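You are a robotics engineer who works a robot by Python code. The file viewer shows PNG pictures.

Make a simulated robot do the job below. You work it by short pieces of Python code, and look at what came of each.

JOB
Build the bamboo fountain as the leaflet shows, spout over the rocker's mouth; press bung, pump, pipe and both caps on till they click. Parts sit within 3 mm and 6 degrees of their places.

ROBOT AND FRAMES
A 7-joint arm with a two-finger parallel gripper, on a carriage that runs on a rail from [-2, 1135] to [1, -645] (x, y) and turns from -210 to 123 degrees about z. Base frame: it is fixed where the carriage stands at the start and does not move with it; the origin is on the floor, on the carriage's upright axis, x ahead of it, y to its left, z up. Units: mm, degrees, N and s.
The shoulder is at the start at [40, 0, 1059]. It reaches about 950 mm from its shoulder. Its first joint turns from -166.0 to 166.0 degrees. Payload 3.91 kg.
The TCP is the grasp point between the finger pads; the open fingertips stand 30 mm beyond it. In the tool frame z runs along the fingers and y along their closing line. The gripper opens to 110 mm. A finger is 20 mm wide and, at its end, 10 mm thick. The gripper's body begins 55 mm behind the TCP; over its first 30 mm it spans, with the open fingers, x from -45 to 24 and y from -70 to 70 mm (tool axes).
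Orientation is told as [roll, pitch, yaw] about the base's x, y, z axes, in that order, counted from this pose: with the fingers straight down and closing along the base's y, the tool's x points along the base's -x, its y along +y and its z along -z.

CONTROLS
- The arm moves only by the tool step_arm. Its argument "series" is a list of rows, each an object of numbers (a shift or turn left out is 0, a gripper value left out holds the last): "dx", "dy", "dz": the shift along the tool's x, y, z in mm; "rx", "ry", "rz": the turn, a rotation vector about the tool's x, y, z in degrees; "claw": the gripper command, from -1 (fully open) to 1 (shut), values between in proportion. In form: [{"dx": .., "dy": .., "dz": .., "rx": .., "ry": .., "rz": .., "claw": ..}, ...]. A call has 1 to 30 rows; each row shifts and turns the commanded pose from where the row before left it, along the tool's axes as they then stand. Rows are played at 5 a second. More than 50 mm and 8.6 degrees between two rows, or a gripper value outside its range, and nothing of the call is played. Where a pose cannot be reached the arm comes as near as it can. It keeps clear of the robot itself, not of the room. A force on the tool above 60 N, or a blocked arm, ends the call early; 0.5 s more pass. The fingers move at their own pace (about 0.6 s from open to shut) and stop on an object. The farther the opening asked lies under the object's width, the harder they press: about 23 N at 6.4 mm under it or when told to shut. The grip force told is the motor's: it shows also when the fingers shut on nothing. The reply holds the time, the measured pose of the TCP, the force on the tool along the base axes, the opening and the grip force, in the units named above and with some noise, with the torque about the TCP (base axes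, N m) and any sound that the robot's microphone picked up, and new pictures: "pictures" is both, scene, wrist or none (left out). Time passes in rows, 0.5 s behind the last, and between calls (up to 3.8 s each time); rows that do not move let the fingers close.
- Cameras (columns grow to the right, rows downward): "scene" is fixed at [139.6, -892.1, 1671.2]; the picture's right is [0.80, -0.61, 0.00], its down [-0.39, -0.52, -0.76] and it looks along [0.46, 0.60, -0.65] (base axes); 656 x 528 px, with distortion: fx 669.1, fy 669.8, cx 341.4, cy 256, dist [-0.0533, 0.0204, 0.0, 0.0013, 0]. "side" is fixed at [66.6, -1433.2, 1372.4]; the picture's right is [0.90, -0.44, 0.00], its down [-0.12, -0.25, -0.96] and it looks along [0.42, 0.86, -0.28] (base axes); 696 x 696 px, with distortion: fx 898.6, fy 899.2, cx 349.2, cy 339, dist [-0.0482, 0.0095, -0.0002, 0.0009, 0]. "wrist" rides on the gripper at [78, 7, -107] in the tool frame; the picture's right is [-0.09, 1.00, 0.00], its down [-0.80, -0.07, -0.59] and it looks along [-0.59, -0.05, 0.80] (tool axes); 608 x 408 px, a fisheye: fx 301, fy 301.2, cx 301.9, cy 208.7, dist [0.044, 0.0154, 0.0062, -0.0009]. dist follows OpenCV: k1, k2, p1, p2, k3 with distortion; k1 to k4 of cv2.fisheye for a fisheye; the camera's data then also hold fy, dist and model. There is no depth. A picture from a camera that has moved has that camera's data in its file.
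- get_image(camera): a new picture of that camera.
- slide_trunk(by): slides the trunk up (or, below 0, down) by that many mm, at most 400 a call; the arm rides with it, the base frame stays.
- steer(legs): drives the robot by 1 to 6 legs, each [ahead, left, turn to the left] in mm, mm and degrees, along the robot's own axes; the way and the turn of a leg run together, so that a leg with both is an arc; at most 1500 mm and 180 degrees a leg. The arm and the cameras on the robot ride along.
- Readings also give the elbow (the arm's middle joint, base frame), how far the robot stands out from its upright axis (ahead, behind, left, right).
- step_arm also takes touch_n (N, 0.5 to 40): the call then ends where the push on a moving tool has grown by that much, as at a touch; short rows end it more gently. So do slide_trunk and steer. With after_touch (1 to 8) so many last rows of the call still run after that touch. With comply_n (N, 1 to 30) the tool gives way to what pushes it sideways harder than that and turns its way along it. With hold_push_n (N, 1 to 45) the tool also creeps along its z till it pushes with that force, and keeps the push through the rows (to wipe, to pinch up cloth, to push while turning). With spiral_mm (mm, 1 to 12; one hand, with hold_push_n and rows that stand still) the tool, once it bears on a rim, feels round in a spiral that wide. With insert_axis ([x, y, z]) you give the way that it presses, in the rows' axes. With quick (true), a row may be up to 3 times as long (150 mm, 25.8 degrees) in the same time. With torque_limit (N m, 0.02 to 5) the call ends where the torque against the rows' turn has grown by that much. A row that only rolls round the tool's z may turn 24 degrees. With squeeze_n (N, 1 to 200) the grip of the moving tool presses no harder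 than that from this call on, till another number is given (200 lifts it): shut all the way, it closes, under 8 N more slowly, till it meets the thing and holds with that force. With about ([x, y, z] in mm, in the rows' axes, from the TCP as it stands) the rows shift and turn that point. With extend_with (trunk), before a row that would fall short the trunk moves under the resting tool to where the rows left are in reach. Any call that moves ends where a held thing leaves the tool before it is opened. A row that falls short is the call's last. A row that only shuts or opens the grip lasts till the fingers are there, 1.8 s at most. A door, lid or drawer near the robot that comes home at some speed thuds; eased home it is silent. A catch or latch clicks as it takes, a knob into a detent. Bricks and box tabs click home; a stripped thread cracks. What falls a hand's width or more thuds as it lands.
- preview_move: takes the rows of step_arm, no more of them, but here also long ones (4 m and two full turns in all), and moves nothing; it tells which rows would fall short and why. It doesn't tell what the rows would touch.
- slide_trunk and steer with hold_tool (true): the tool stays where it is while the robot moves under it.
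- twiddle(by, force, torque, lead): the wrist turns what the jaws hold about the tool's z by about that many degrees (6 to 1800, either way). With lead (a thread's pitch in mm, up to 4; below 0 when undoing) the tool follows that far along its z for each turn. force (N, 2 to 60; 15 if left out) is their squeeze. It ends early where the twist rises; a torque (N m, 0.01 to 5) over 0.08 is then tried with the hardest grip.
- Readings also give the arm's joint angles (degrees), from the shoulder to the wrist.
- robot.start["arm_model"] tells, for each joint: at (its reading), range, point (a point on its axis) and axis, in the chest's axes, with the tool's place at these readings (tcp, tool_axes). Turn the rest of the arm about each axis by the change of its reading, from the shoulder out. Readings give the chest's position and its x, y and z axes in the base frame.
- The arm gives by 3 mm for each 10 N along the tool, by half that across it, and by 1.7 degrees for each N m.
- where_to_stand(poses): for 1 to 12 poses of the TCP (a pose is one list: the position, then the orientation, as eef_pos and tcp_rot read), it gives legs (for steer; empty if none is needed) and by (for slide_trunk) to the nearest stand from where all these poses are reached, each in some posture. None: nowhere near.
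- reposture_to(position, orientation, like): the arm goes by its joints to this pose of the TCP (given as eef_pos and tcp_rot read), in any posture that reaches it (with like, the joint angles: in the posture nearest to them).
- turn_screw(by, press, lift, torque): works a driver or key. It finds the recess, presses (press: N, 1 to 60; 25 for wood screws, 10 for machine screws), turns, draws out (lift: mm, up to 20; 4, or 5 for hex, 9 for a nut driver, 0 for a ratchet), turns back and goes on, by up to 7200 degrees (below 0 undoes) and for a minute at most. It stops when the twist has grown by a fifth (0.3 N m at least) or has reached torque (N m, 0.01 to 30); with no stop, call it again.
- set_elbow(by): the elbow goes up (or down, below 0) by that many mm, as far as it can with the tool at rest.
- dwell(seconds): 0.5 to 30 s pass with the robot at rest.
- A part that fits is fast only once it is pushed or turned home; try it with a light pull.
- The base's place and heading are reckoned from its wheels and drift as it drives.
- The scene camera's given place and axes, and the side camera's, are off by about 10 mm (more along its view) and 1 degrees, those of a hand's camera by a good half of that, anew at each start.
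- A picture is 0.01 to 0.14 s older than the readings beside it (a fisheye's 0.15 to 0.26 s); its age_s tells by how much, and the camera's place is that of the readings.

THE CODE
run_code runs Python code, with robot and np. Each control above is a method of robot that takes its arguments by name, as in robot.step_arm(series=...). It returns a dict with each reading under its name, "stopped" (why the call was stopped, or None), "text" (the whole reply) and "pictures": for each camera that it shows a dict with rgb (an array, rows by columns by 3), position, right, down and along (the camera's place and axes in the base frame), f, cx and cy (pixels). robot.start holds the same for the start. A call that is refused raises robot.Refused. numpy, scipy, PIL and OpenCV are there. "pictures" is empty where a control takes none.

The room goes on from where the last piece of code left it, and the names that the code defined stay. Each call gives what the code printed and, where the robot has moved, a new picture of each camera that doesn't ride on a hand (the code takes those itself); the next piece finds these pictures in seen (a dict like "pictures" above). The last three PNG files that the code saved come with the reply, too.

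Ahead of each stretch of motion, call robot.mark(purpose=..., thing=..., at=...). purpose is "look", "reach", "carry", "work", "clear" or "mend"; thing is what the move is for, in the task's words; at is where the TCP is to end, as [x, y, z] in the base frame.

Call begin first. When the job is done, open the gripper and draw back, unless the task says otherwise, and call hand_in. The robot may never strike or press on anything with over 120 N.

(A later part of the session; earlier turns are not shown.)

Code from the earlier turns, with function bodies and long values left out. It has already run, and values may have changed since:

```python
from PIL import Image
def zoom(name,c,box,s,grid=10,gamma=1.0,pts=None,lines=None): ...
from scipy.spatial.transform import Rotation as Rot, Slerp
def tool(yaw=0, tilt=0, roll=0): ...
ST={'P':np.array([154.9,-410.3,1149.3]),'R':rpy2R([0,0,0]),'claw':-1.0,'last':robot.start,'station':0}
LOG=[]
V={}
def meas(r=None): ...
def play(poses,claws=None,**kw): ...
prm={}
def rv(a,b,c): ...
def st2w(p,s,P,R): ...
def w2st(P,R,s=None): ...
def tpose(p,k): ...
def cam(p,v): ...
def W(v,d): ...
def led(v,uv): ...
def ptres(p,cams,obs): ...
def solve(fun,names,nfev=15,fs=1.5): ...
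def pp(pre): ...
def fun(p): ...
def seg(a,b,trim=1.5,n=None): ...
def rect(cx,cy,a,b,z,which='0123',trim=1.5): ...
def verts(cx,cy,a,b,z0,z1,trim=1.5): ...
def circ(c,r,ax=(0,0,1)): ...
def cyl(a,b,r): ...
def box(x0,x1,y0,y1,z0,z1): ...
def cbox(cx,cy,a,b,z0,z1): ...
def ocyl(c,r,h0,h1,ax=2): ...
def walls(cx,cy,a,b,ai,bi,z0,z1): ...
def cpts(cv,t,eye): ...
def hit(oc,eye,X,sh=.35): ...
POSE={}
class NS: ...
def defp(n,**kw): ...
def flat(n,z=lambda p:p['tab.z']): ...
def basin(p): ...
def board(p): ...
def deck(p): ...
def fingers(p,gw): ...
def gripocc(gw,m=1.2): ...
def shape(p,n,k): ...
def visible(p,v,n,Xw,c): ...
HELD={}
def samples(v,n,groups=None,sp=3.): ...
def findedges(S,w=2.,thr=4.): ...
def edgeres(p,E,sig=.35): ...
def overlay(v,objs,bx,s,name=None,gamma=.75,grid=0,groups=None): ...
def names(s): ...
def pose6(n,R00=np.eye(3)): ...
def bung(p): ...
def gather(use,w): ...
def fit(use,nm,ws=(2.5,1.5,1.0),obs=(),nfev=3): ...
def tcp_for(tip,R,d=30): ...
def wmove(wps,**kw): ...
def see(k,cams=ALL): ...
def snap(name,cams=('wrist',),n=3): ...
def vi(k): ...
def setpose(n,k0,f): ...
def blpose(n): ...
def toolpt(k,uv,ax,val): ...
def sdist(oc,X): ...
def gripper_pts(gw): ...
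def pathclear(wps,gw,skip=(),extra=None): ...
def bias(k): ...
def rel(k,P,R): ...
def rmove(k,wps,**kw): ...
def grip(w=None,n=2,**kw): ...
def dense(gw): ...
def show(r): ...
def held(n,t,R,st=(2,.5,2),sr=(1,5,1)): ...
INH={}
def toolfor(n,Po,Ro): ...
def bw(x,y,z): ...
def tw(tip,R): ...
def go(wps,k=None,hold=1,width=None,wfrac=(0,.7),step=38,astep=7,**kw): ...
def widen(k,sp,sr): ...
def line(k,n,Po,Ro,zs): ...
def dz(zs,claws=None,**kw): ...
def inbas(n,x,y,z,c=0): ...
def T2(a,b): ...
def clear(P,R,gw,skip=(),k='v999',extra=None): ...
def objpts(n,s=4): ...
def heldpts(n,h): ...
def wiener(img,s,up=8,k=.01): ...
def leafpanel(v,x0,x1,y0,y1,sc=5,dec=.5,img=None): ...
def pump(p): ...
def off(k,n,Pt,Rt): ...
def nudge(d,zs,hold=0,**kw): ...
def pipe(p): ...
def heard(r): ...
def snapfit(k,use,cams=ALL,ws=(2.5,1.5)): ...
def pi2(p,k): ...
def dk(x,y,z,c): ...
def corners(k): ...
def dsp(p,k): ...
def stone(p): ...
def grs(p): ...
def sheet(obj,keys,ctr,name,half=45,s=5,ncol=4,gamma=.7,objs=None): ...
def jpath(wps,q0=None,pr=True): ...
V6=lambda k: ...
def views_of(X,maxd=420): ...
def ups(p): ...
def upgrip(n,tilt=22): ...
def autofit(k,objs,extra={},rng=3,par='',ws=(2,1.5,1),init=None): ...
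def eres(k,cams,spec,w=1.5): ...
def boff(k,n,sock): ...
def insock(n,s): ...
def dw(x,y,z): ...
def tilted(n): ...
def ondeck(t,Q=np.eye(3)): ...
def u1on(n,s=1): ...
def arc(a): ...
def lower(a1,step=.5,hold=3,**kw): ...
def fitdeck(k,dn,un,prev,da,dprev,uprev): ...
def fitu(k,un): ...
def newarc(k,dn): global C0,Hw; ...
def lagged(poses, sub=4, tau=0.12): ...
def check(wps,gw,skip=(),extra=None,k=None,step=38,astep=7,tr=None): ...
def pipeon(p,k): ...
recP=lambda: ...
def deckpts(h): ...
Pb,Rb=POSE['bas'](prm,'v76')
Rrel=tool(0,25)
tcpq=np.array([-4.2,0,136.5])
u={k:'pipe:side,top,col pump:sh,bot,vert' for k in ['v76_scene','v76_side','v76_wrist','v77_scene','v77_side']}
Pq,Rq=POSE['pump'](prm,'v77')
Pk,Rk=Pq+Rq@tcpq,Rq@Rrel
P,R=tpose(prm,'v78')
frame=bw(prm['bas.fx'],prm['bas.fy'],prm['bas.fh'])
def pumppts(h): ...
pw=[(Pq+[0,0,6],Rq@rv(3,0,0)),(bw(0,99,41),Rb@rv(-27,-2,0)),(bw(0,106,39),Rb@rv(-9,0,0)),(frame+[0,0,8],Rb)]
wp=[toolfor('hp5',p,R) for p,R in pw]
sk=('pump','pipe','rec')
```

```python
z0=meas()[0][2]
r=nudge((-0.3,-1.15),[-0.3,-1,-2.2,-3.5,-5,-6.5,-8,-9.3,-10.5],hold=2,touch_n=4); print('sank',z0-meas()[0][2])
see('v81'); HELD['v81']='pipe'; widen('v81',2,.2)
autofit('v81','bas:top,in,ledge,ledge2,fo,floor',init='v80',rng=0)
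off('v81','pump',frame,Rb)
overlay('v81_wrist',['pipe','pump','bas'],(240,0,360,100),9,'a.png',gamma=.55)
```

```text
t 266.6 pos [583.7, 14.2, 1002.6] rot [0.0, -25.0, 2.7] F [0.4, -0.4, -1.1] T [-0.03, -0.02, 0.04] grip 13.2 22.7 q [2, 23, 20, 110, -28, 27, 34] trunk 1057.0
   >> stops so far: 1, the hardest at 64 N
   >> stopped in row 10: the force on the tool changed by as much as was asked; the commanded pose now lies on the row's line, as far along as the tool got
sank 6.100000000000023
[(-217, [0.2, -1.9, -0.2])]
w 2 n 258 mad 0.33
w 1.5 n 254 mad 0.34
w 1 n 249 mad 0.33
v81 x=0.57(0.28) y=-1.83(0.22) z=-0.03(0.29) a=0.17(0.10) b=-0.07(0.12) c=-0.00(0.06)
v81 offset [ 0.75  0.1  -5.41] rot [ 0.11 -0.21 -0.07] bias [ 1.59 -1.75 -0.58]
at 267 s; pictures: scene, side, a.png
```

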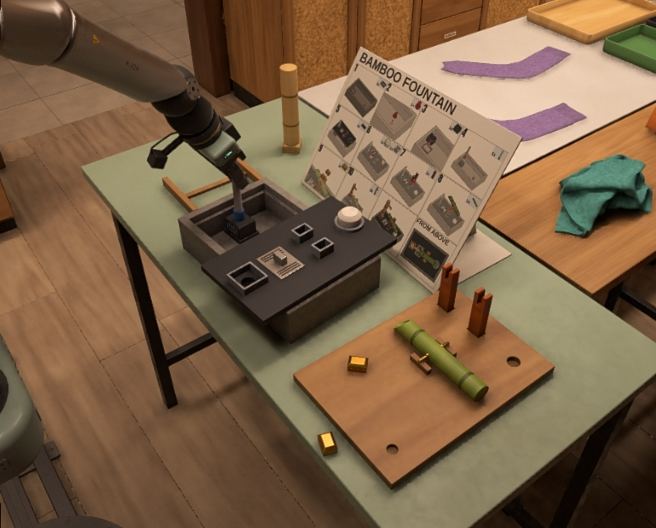

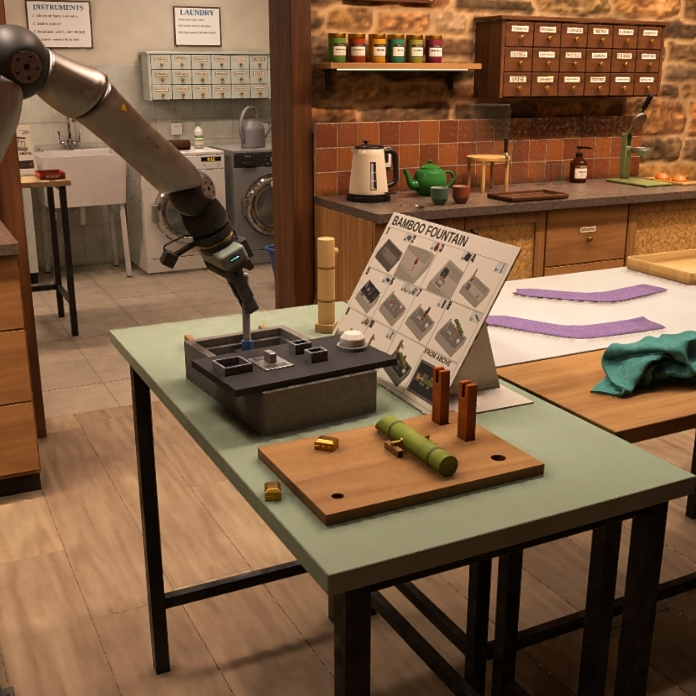

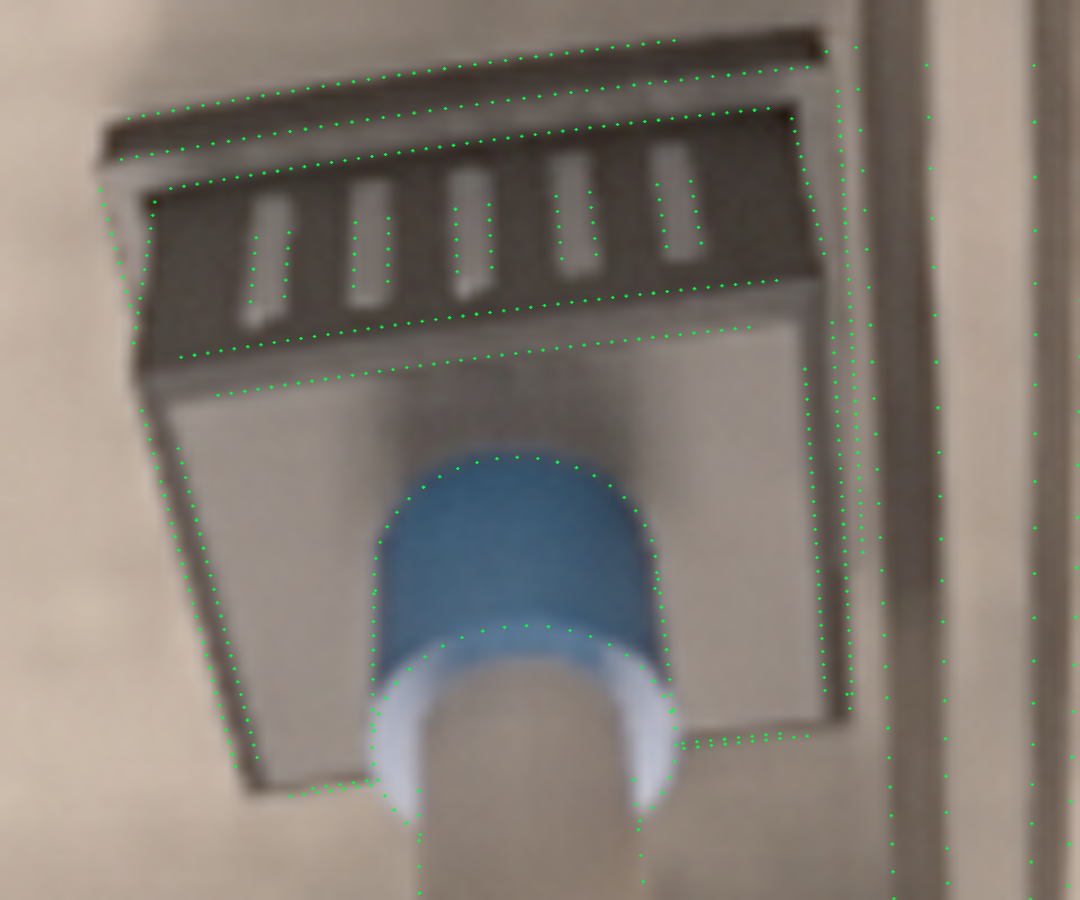

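```python
defp('ps',x=(0,.4),y=(0,.4),z=(0.8,.7))
setpose('pump',82,lambda p,k:(bw(p['bas.fx']+p['ps.x'],p['bas.fy']+p['ps.y'],p['bas.hf']+p['ps.z']),Rb))
Pq,Rq=POSE['pump'](prm,'v82'); Rpr=Rq@tool(0,40); Ppr=Pq+Rq@[-11.6,0,prm['pump.h']+29.4]; print(Ppr)
P,R=tpose(prm,'v81')
wp=[(0.5*(P+Ppr)+[-1,0,6],Rq@tool(-.8,36)),(Ppr+[0,0,6],Rpr)]
print(check(wp,27,tr='pipe',step=15,astep=4,skip=('rec',)))
r=grip(27,2)
robot.mark(purpose='mend',thing='pump',at=list(Ppr.round()))
r=go(wp,'v81',hold=4,step=15,astep=4)
see('v82'); widen('v82',2,.2)
autofit('v82','bas:top,in,ledge,ledge2,fo,floor pump:sh,vert,top,gr pipe:side,col',init='v81',rng=0); P,R=tpose(prm,'v82'); print(Rq.T@(P-Ppr),np.degrees(Rot.from_matrix(R@Rpr.T).as_rotvec()))
overlay('v82_wrist',['pipe','pump','bas','fin'],(180,40,430,280),4,'a.png',gamma=.55)
```

```text
[576.33  13.13 926.25]
pipe [6, 6, 6, 6, 6, 6, 6, 7, 7, 7, 7, 7, 6, 3, 2, -1, 0, 1, 2, 2, 3, 4, 4, 4, 4, 4, 4, 4, 4, 4]
{'pipe': -1.0, 'bas': 4.5, 'pump': 6.0, 'deck': 36.8}
t 267.3 pos [583.7, 14.2, 1002.5] rot [0.0, -25.0, 2.7] F [-0.17, 0.02, 0.39] T [-0.03, -0.03, -0.01] grip 27.2 0.1 q [2, 23, 20, 110, -28, 27, 34] trunk 1057.0
   >> stops so far: 1, the hardest at 64 N
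   err [ 0.   0.  -0.1] [0. 0. 0.]
t 269.8 pos [575.4, 13.5, 932.2] rot [-0.3, -40.0, 5.2] F [0.14, -0.16, 0.18] T [-0.04, 0.0, 0.0] grip 27.2 0.1 q [-46, 32, -38, 123, -45, -13, 62] trunk 1057.2
   >> stops so far: 1, the hardest at 64 N
   err [ 0.1 -0.1 -0.5] [-0.04 -0.14  0.01]
[(-275, [1.4, -2.4, -0.2])]
w 2 n 397 mad 0.51
w 1.5 n 387 mad 0.47
w 1 n 361 mad 0.42
v82 x=1.28(0.06) y=-2.36(0.03) z=-0.18(0.04) a=0.05(0.04) b=-0.07(0.03) c=0.04(0.05)
[-0.31 -0.8   5.86] [-0.22 -0.09  0.03]
at 270 s; pictures: scene, side, a.png
```

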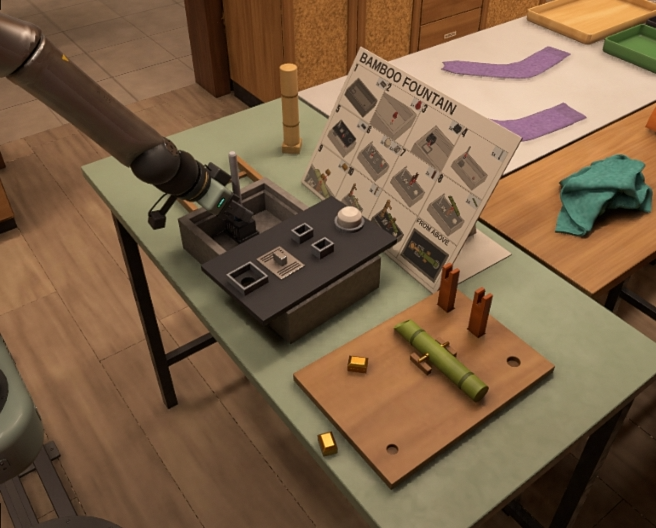

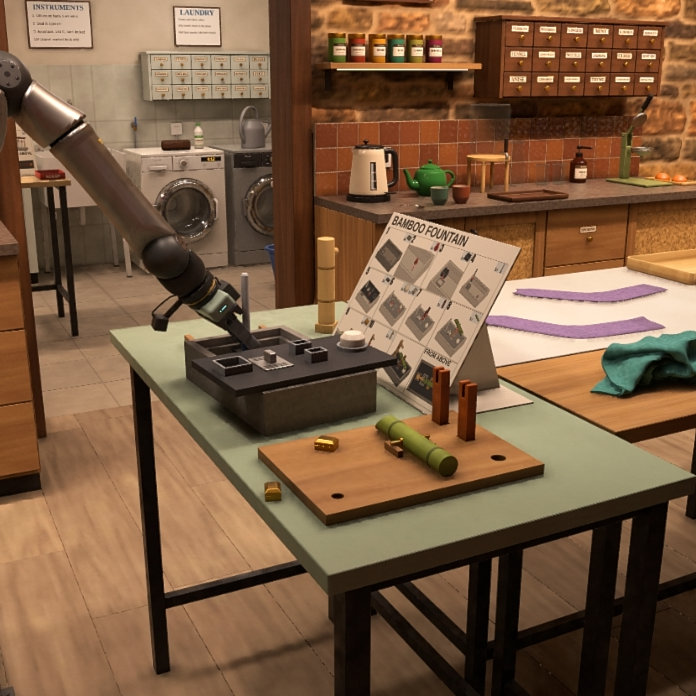

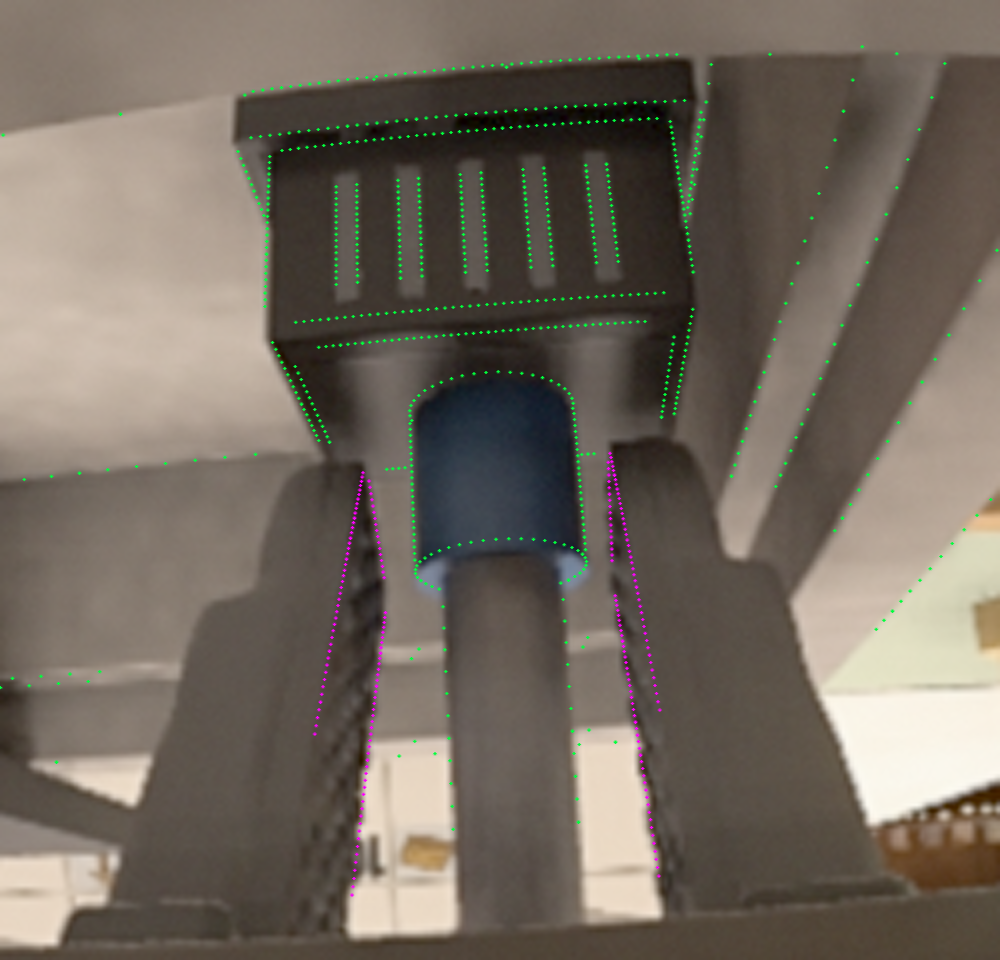

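```python
r=nudge((0,0.5),[-2,-4,-5.5,-7,-8,-9,-10],hold=2,touch_n=15); print(heard(r))
```

```text
t 271.8 pos [576.4, 12.5, 926.8] rot [-0.1, -40.6, 5.3] F [-1.1, -0.69, 14.15] T [0.01, -0.12, 0.0] grip 27.0 0.1 q [-48, 33, -39, 123, -43, -15, 61] trunk 1057.5
   >> heard: snap
   >> stops so far: 1, the hardest at 64 N
   err [ 1.1 -1.6  4.1] [ 0.17 -0.72  0.24]
['heard: snap']
at 272 s; pictures: scene, side
```

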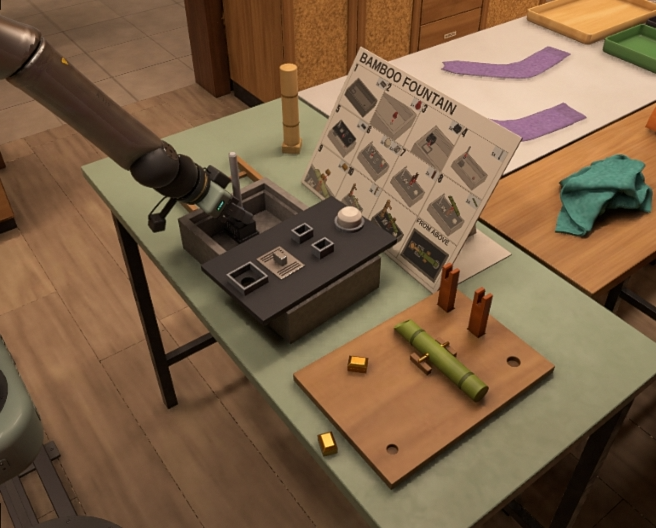

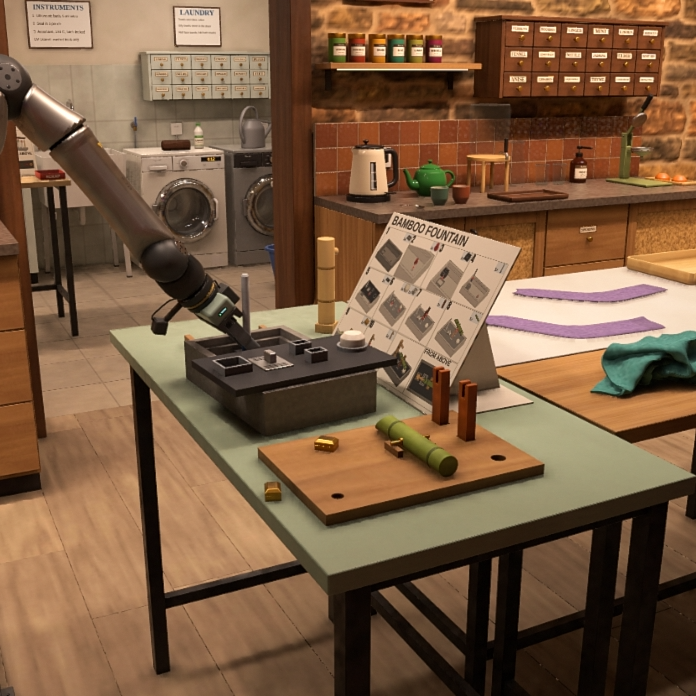

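```python
r=dz([3,6,8,8,8,8])
see('v83'); widen('v83',2,.2)
autofit('v83','bas:top,in,ledge,ledge2,fo,floor pump:sh,vert,top,gr pipe:side,col',init='v82',rng=0); P,R=tpose(prm,'v83'); print(Rq.T@(P-Ppr),np.degrees(Rot.from_matrix(R@Rpr.T).as_rotvec()))
Pp_,Rp_=POSE['pipe'](prm,'v83'); print('collar in tool',R.T@(Pp_+Rp_@[0,0,16]-P))
overlay('v83_wrist',['pipe','pump','bas','fin'],(180,40,430,280),4,'a.png',gamma=.55)
```

```text
t 273.1 pos [576.2, 13.5, 929.7] rot [-0.3, -40.0, 5.2] F [-0.36, -0.15, -0.11] T [0.0, 0.01, 0.0] grip 27.5 0.1 q [-47, 32, -38, 123, -44, -14, 62] trunk 1057.7
   >> stops so far: 1, the hardest at 64 N
   err [ 0.9 -0.6 -1. ] [-0.04 -0.14  0.01]
[(-293, [0.6, -1.2, -0.3])]
w 2 n 408 mad 0.54
w 1.5 n 403 mad 0.54
w 1 n 384 mad 0.47
v83 x=0.40(0.06) y=-1.13(0.03) z=-0.29(0.04) a=-0.03(0.04) b=-0.06(0.03) c=0.12(0.05)
[-0.01  0.57  2.88] [-0.25 -0.08  0.08]
collar in tool [ 4.76 -0.49 23.71]
at 273 s; pictures: scene, side, a.png
```

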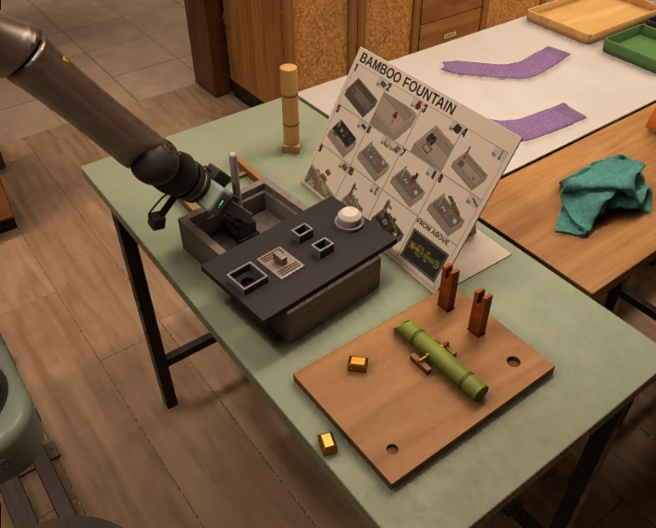

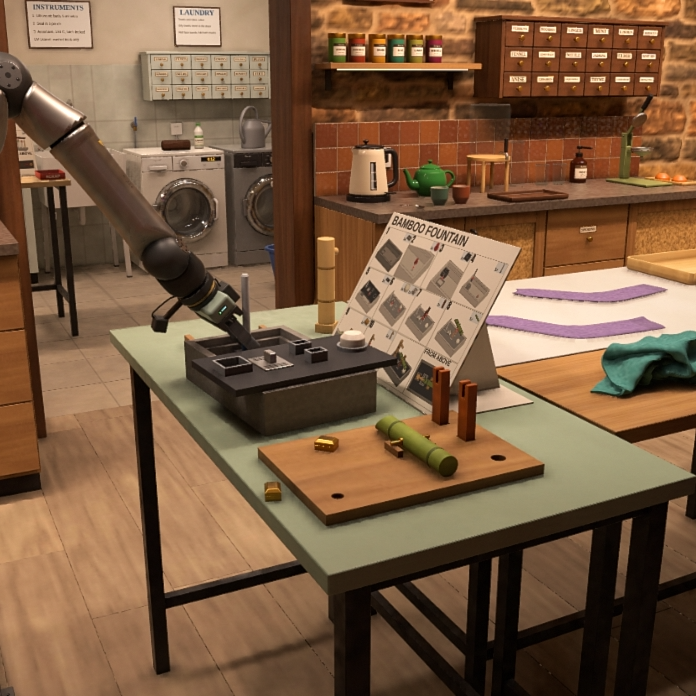

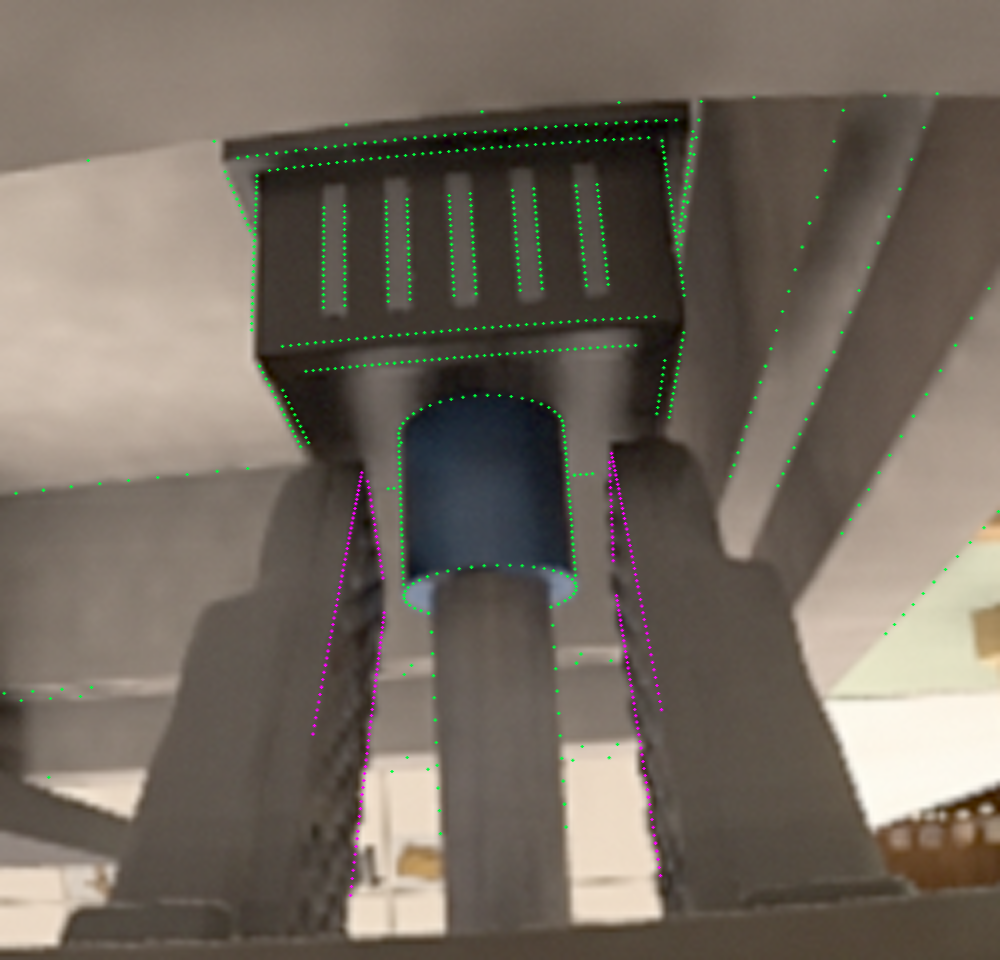

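```python
P0=ST['P'].copy()+[0.03,-0.3,0]; R=ST['R']
r=play([(P0,R)]*4,[1.0]*4,squeeze_n=6)
r=dz([.6,1.2,1.2,1.2,1.2]); print(heard(r))
```

```text
t 274.7 pos [576.2, 13.1, 929.8] rot [-0.3, -40.0, 5.2] F [-0.06, -0.15, 0.01] T [0.03, -0.01, -0.01] grip 19.1 5.9 q [-47, 32, -38, 123, -44, -14, 62] trunk 1057.7
   >> stops so far: 1, the hardest at 64 N
   err [ 0.9 -0.7 -0.9] [-0.04 -0.14  0.01]
t 275.8 pos [576.3, 14.0, 931.0] rot [-0.3, -40.0, 5.2] F [-0.6, -0.94, -0.17] T [-0.03, 0.02, 0.02] grip 19.1 5.5 q [-46, 32, -38, 123, -44, -13, 62] trunk 1057.7
   >> heard: pop
   >> stops so far: 1, the hardest at 64 N
   err [ 1.   0.2 -0.9] [-0.04 -0.14  0.01]
['heard: pop']
at 276 s; pictures: scene, side
```

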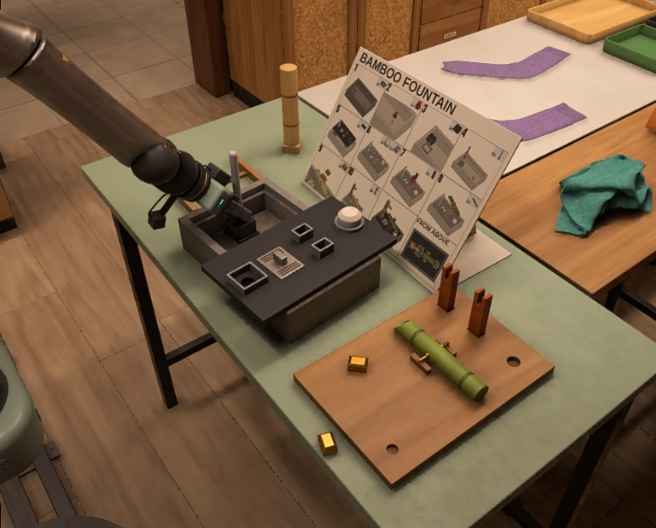

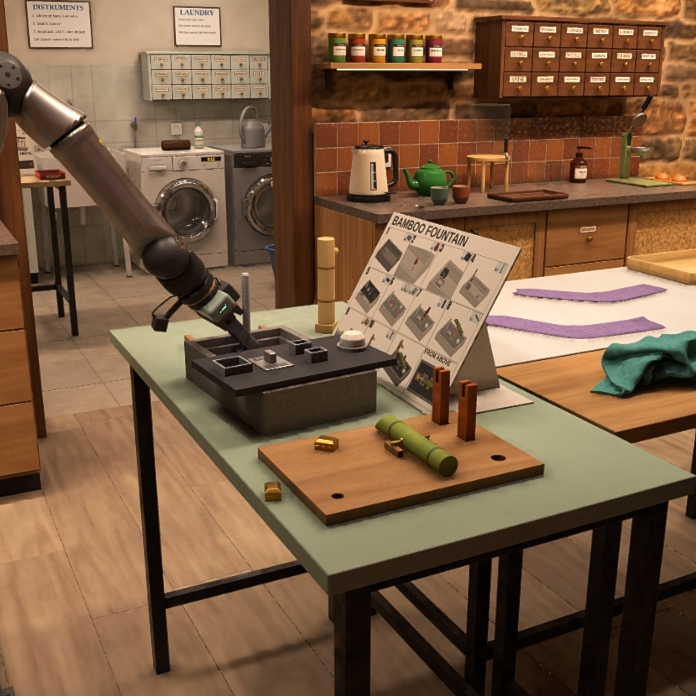

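```python
see('v84'); widen('v84',2,.2)
print(ST['last']['text'])
a=zoom(None,V['v83_wrist'],(225,55,375,205),5,10,.45); b=zoom(None,V['v84_wrist'],(225,55,375,205),5,10,.45)
Image.fromarray(np.hstack([a,b])).save('a.png')
a=zoom(None,V['v83_side'],(225,260,275,360),8,10,.6); b=zoom(None,V['v84_side'],(225,260,275,360),8,10,.6); c=zoom(None,V['v83_scene'],(215,145,265,245),8,10,.5); d=zoom(None,V['v84_scene'],(215,145,265,245),8,10,.5)
Image.fromarray(np.hstack([a,b,c,d])).save('b.png')
for r in LOG:
    if 40<r['clock']<90: print(r['clock'],r['eef_pos'],r['tcp_rot'],r['contact_force'],r['grip_width'],r['grip_force'],heard(r),r['stopped'] and 'stop')
```

```text
changed between frames wrist 43
clock: 275.8
eef_pos: [576.3, 14.0, 931.0]
tcp_rot: [-0.3, -40.0, 5.2]
contact_force: [-1.2, -0.9, 0.4]
mean force: [-0.6, -0.94, -0.17]
ft_torque: [-0.03, 0.02, 0.02]
grip_width: 19.1
grip_force: 5.5
joint angles: [-46.5, 32.2, -37.6, 123.0, -44.1, -13.2, 61.7]
elbow: [214.5, 46.7, 1364.9]
joints allow a turn about the tool's z of: [290.0, -300.0]
trunk travel left (down, up): [-502.0, 88.0]
robot x, y, heading: [3.0, -101.3, 0.1]
stands out: [604.0, 209.0, 1449.0, 752.0]
chest position: [-0.4, -102.8, 1057.7]
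chest axes: [[1.0, -0.0014, 0.0], [0.0014, 1.0, 0.0], [0.0, 0.0, 1.0]]
heard: pop
stops so far: 1, the hardest at 64 N
41.2 [666.2, -620.7, 924.9] [0.0, 47.8, -70.8] [0.0, -0.2, 0.4] 64.3 0.1 [] None
42.6 [666.4, -619.3, 883.2] [0.0, 47.7, -71.3] [0.4, -0.2, -0.5] 64.3 0.0 [] None
43.4 [666.4, -619.4, 884.4] [-0.4, 48.1, -71.9] [0.8, -0.1, 1.2] 45.8 22.8 [] None
47.7 [554.7, -469.7, 905.6] [0.0, -41.9, -14.7] [0.6, 0.6, -0.9] 45.8 22.7 [] None
49.4 [557.1, -470.5, 900.0] [-0.1, -41.9, -14.7] [-0.1, -0.1, 0.3] 45.8 22.8 [] stop
50.3 [557.1, -470.5, 899.9] [-0.1, -41.9, -14.7] [0.7, -0.8, 0.3] 77.5 0.0 [] None
54.2 [568.8, -481.4, 916.8] [-0.2, -21.9, 75.1] [0.1, -0.2, 0.1] 77.5 0.1 [] None
55.0 [569.2, -478.7, 906.5] [-0.2, -21.9, 77.1] [-0.8, 0.1, -0.9] 49.4 0.1 [] None
55.9 [569.3, -478.8, 906.7] [-0.2, -21.9, 77.1] [-0.2, -0.4, -0.8] 37.4 22.5 [] None
60.0 [588.3, 7.3, 926.6] [-0.2, -22.1, 95.0] [-0.4, -0.2, -1.4] 37.4 22.8 [] None
61.3 [586.8, 6.8, 914.8] [-0.2, -22.1, 95.6] [0.4, -0.4, -1.5] 37.4 22.9 [] None
62.4 [587.0, 7.4, 912.0] [-0.2, -22.1, 95.6] [-0.3, 0.5, -0.5] 37.4 23.0 [] None
64.2 [587.6, 9.4, 904.0] [-0.2, -22.2, 95.6] [1.7, 5.7, 8.5] 37.4 23.0 ['heard: snap'] None
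65.3 [587.6, 9.4, 904.0] [-0.2, -22.1, 95.6] [-0.4, -0.5, -1.4] 37.4 23.3 [] None
66.0 [587.6, 9.5, 904.0] [-0.2, -22.1, 95.6] [-2.6, -4.2, -6.7] 37.4 22.8 [] None
67.0 [588.4, 8.5, 916.5] [-0.2, -22.1, 95.6] [0.5, 0.7, -0.7] 51.2 0.1 [] None
71.3 [713.2, -511.8, 977.5] [0.2, -25.1, 2.7] [0.0, -0.2, 0.0] 40.4 0.0 [] None
72.7 [755.8, -508.4, 959.3] [-0.5, -25.2, 3.0] [0.3, -0.6, -0.4] 25.5 0.1 [] None
73.4 [756.3, -508.9, 958.6] [-0.3, -25.1, 3.0] [-0.6, 0.9, 0.2] 13.3 23.0 [] None
77.9 [582.3, 12.7, 1026.8] [-0.1, -25.2, 9.6] [-0.3, -0.2, -1.0] 13.3 22.8 [] None
79.2 [583.8, 12.6, 1017.8] [-0.1, -24.4, 9.6] [0.7, 0.1, -0.5] 13.3 22.4 [] None
81.7 [583.2, 13.9, 1000.1] [0.2, -24.8, 9.6] [-0.8, 0.3, 11.7] 13.3 23.2 ['heard: snap, pop'] None
83.0 [582.7, 14.6, 1002.0] [-0.1, -24.6, 9.6] [0.5, -0.5, -0.8] 13.3 23.6 [] None
84.1 [583.9, 13.3, 1005.1] [0.0, -24.6, 9.6] [0.5, 0.6, -2.1] 13.3 22.6 [] None
87.1 [582.6, 14.2, 1002.2] [-0.1, -24.6, 9.5] [-0.7, -0.7, 5.9] 13.3 22.8 [] None
87.8 [582.1, 14.1, 1002.1] [-0.1, -24.8, 9.6] [-0.9, -0.7, 10.0] 13.3 23.2 [] None
88.6 [581.8, 13.1, 1002.4] [0.1, -25.1, 9.7] [0.4, -0.3, 12.5] 13.3 22.9 [] None
89.1 [581.8, 13.0, 1002.4] [0.1, -25.1, 9.7] [-1.9, 0.8, 16.4] 13.3 22.8 [] None
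89.9 [582.9, 13.5, 1001.8] [-0.1, -24.7, 9.6] [1.0, 0.1, -1.9] 13.3 23.0 [] None
at 276 s; pictures: a.png, b.png
```

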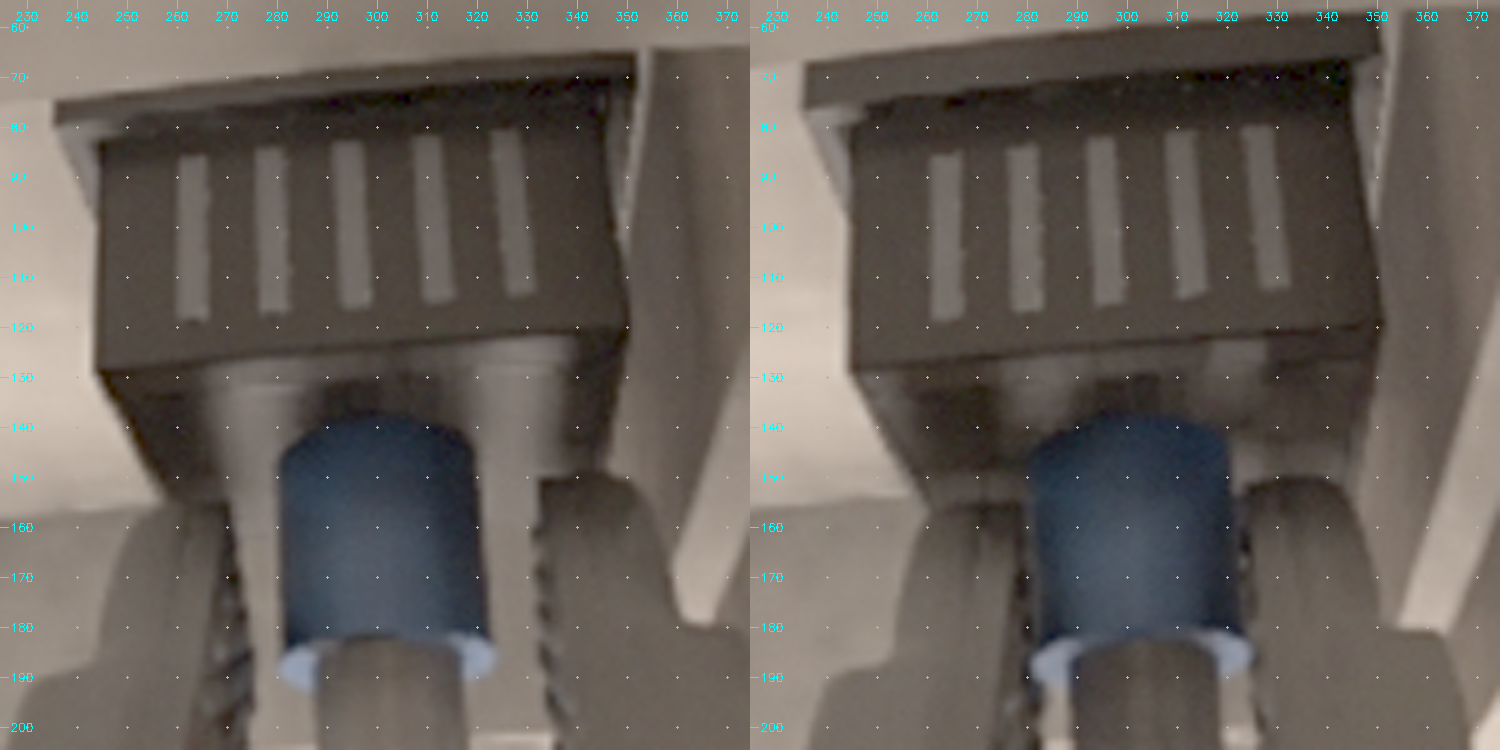

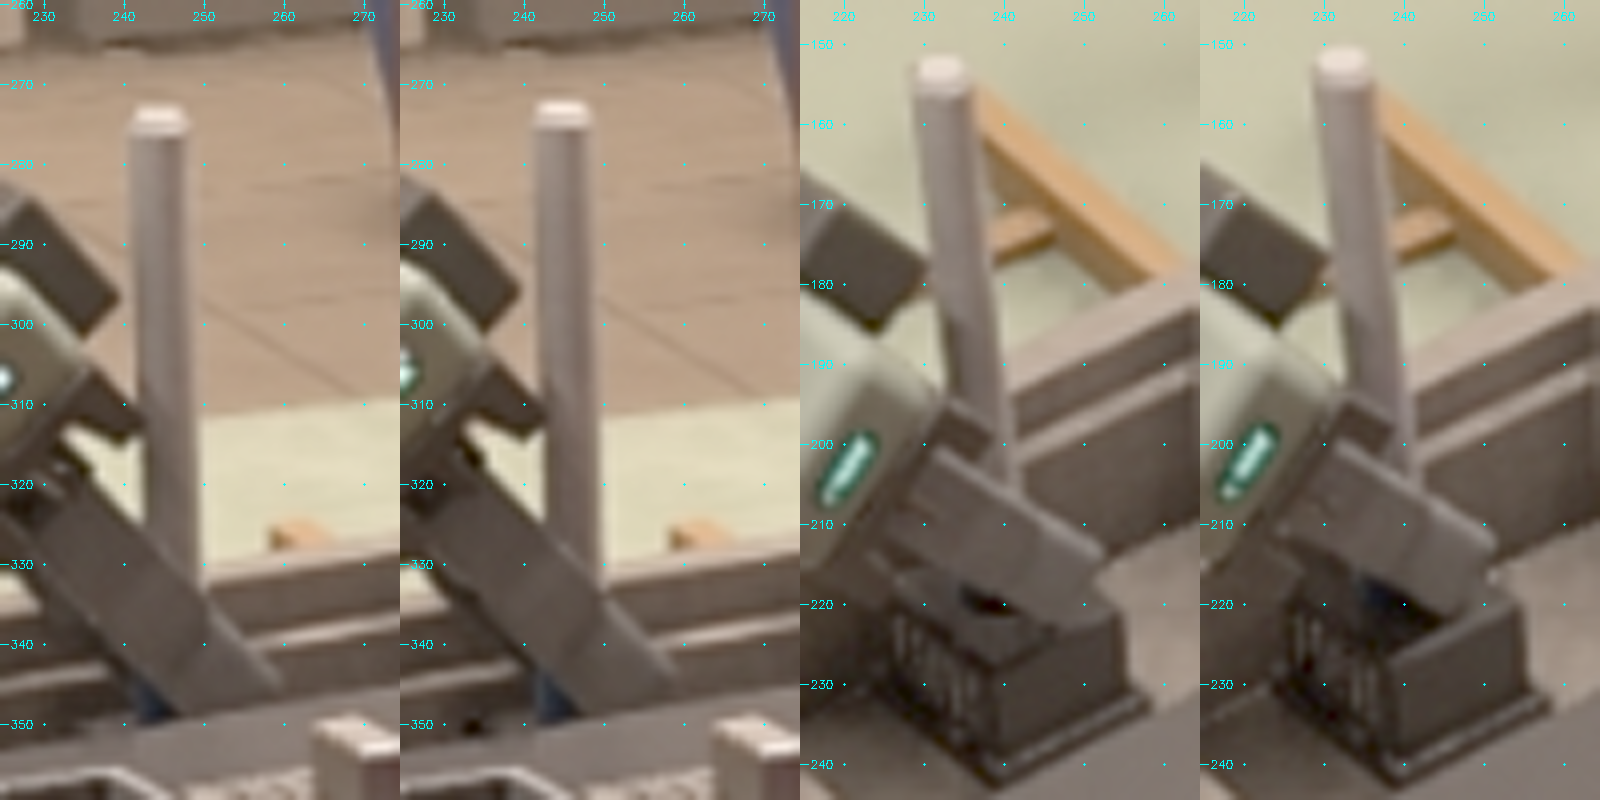

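```python
r=play([(ST['P'],ST['R'])]*2,[1.0]*2,squeeze_n=200)
r=dz([3,8,16,24,27,24,17,11,8.5,8.5,8.5,8.5])
see('v85'); HELD['v85']='pipe'; widen('v85',2,.2)
P,R=tpose(prm,'v83'); Pq,Rq=POSE['pump'](prm,'v83')
setpose('pump',85,held('hp6',R.T@(Pq-P),R.T@Rq,st=(1,1,1),sr=(1,2,1)))
for c in 'xyzabc': prm['v85.'+c]=prm['v83.'+c]
autofit('v85','bas:top,in,ledge,ledge2,fo,fi,floor',init='v83',rng=0)
fit({'v85_wrist':'pump:sh,bot,vert,top,gr pipe:side,col bas:top,in,ledge,ledge2,fo,fi,floor','v85_scene':'pump:sh,bot,vert pipe:side,top','v85_side':'pipe:side,top'},'hp6 '+V6('v85'),ws=(2,1.5,1)); pp('hp6 v85')
off('v85','pump',frame,Rb)
overlay('v85_wrist',['pipe','pump','bas'],(220,20,380,180),6,'a.png',gamma=.5)
```

```text
t 276.3 pos [576.2, 13.9, 931.0] rot [-0.4, -40.1, 5.3] F [-0.27, -0.6, -0.04] T [-0.01, -0.02, -0.02] grip 18.5 22.7 q [-46, 32, -38, 123, -44, -13, 62] trunk 1057.7
   >> stops so far: 1, the hardest at 64 N
   err [ 0.9  0.1 -0.9] [-0.1  -0.24  0.04]
t 278.8 pos [578.3, 14.7, 937.7] rot [-0.4, -39.8, 5.3] F [-0.44, -0.22, -0.95] T [0.01, 0.02, 0.01] grip 18.5 23.4 q [-45, 31, -36, 123, -45, -12, 61] trunk 1057.7
   >> stops so far: 1, the hardest at 64 N
   err [ 3.   0.9 -2.7] [-0.13  0.05  0.04]
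[(-182, [-0.3, -1.6, 0.6])]
w 2 n 228 mad 0.29
w 1.5 n 227 mad 0.31
w 1 n 221 mad 0.31
v85 x=-0.19(0.09) y=-1.70(0.07) z=0.55(0.08) a=0.10(0.05) b=-0.19(0.03) c=0.06(0.05)
w 2 n 494 mad 0.45
w 1.5 n 480 mad 0.42
w 1 n 453 mad 0.39
hp6 x=31.86(0.09) y=-0.06(0.09) z=56.76(0.14) a=0.07(0.19) b=-0.21(0.09) c=-0.24(0.12)
v85 x=-0.26(0.08) y=-1.75(0.07) z=0.61(0.07) a=0.12(0.05) b=-0.17(0.03) c=0.09(0.05)
v85 offset [1.29 0.05 3.26] rot [-0.18 -0.18  0.11] bias [ 2.31 -1.53 -2.05]
at 279 s; pictures: scene, side, a.png
```

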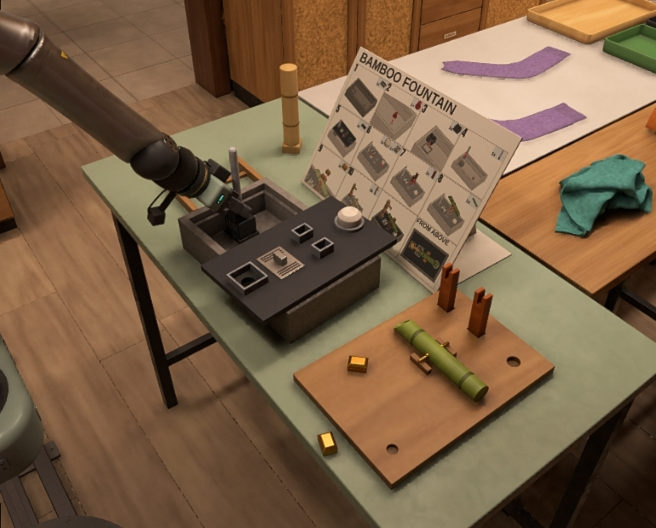

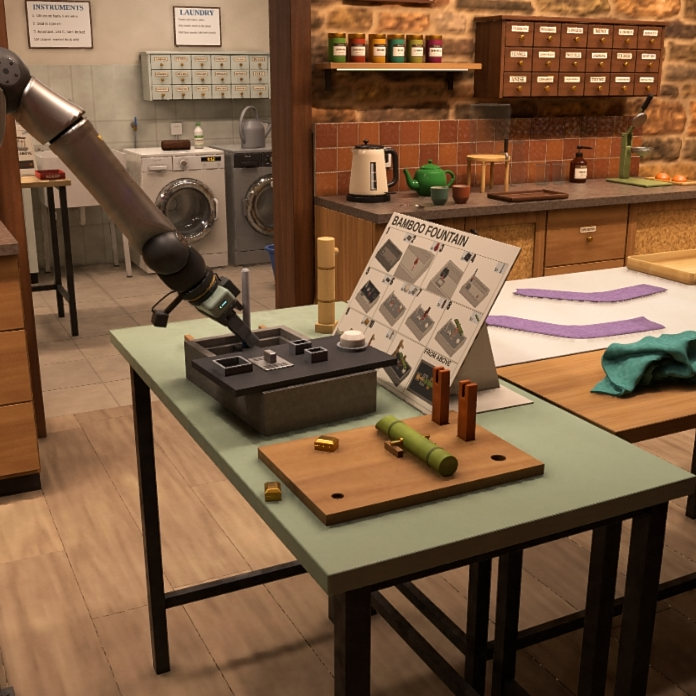

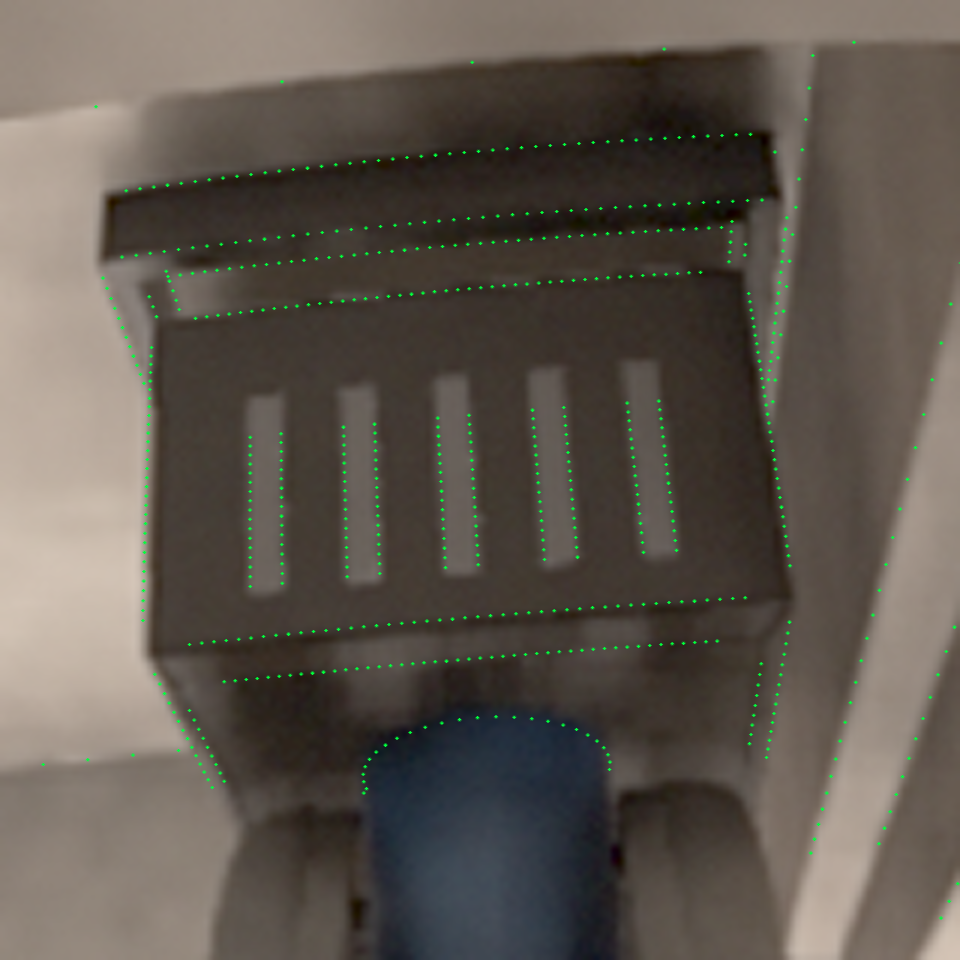

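```python
z0=meas()[0][2]
r=nudge((-1.7,-0.3),[0,-0.7,-2,-3.5,-5,-6.5,-8,-9,-10],hold=2,touch_n=4); print('sank',z0-meas()[0][2])
see('v86'); HELD['v86']='pipe'; widen('v86',2,.2)
autofit('v86','bas:top,in,ledge,ledge2,fo,floor',init='v85',rng=0)
off('v86','pump',frame,Rb)
overlay('v86_wrist',['pipe','pump','bas'],(220,20,380,180),5,'a.png',gamma=.5)
```

```text
t 281.2 pos [576.0, 13.2, 931.1] rot [-0.4, -40.2, 5.3] F [1.75, -0.21, 2.15] T [0.01, -0.12, 0.0] grip 18.5 22.8 q [-47, 32, -38, 123, -43, -14, 60] trunk 1057.8
   >> stops so far: 1, the hardest at 64 N
   err [ 2.4 -0.3  0.7] [-0.09 -0.34  0.04]
sank 6.600000000000023
[(-174, [-0.2, -0.6, -0.6])]
w 2 n 221 mad 0.29
w 1.5 n 219 mad 0.29
w 1 n 212 mad 0.26
v86 x=-0.16(0.09) y=-0.58(0.07) z=-0.78(0.06) a=0.06(0.05) b=-0.05(0.03) c=-0.03(0.05)
v86 offset [ 0.15 -0.34 -4.71] rot [-0.28 -0.44  0.  ] bias [ 2.61 -1.61 -0.08]
at 281 s; pictures: scene, side, a.png
```

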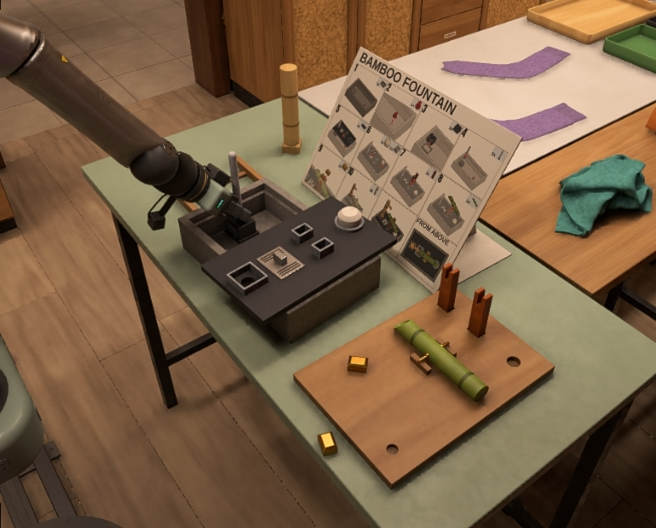

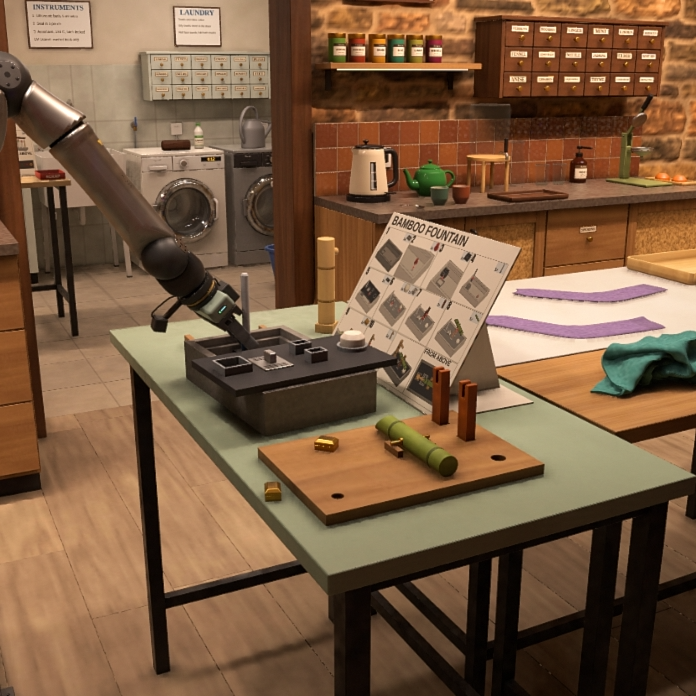

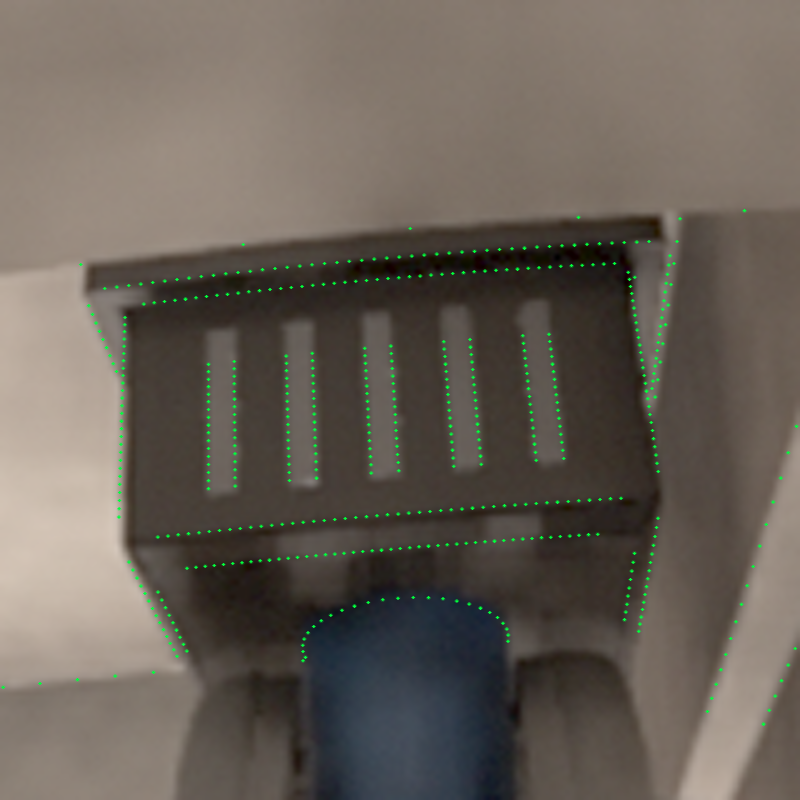

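```python
r=grip(26,2)
r=nudge((0.7,0.3),[-1.5,-3,-4.5,-6,-7.3,-8.5,-9.6],hold=4,touch_n=24); print(heard(r))
```

```text
t 282.0 pos [576.6, 14.9, 930.1] rot [0.0, -39.9, 5.1] F [0.45, -0.26, 0.73] T [0.01, -0.01, 0.01] grip 25.6 0.2 q [-46, 32, -37, 123, -43, -13, 61] trunk 1057.7
   >> stops so far: 1, the hardest at 64 N
   err [ 3.   1.4 -0.3] [ 0.18 -0.02  0.1 ]
t 284.4 pos [575.4, 14.0, 927.7] rot [0.4, -40.5, 5.0] F [-2.87, 0.7, 19.13] T [-0.04, -0.11, -0.03] grip 25.4 0.1 q [-47, 33, -38, 123, -42, -15, 60] trunk 1058.9
   >> heard: snap
   >> stops so far: 1, the hardest at 64 N
   err [1.1 0.2 6.9] [ 0.54 -0.59  0.26]
['heard: snap']
at 284 s; pictures: scene, side
```

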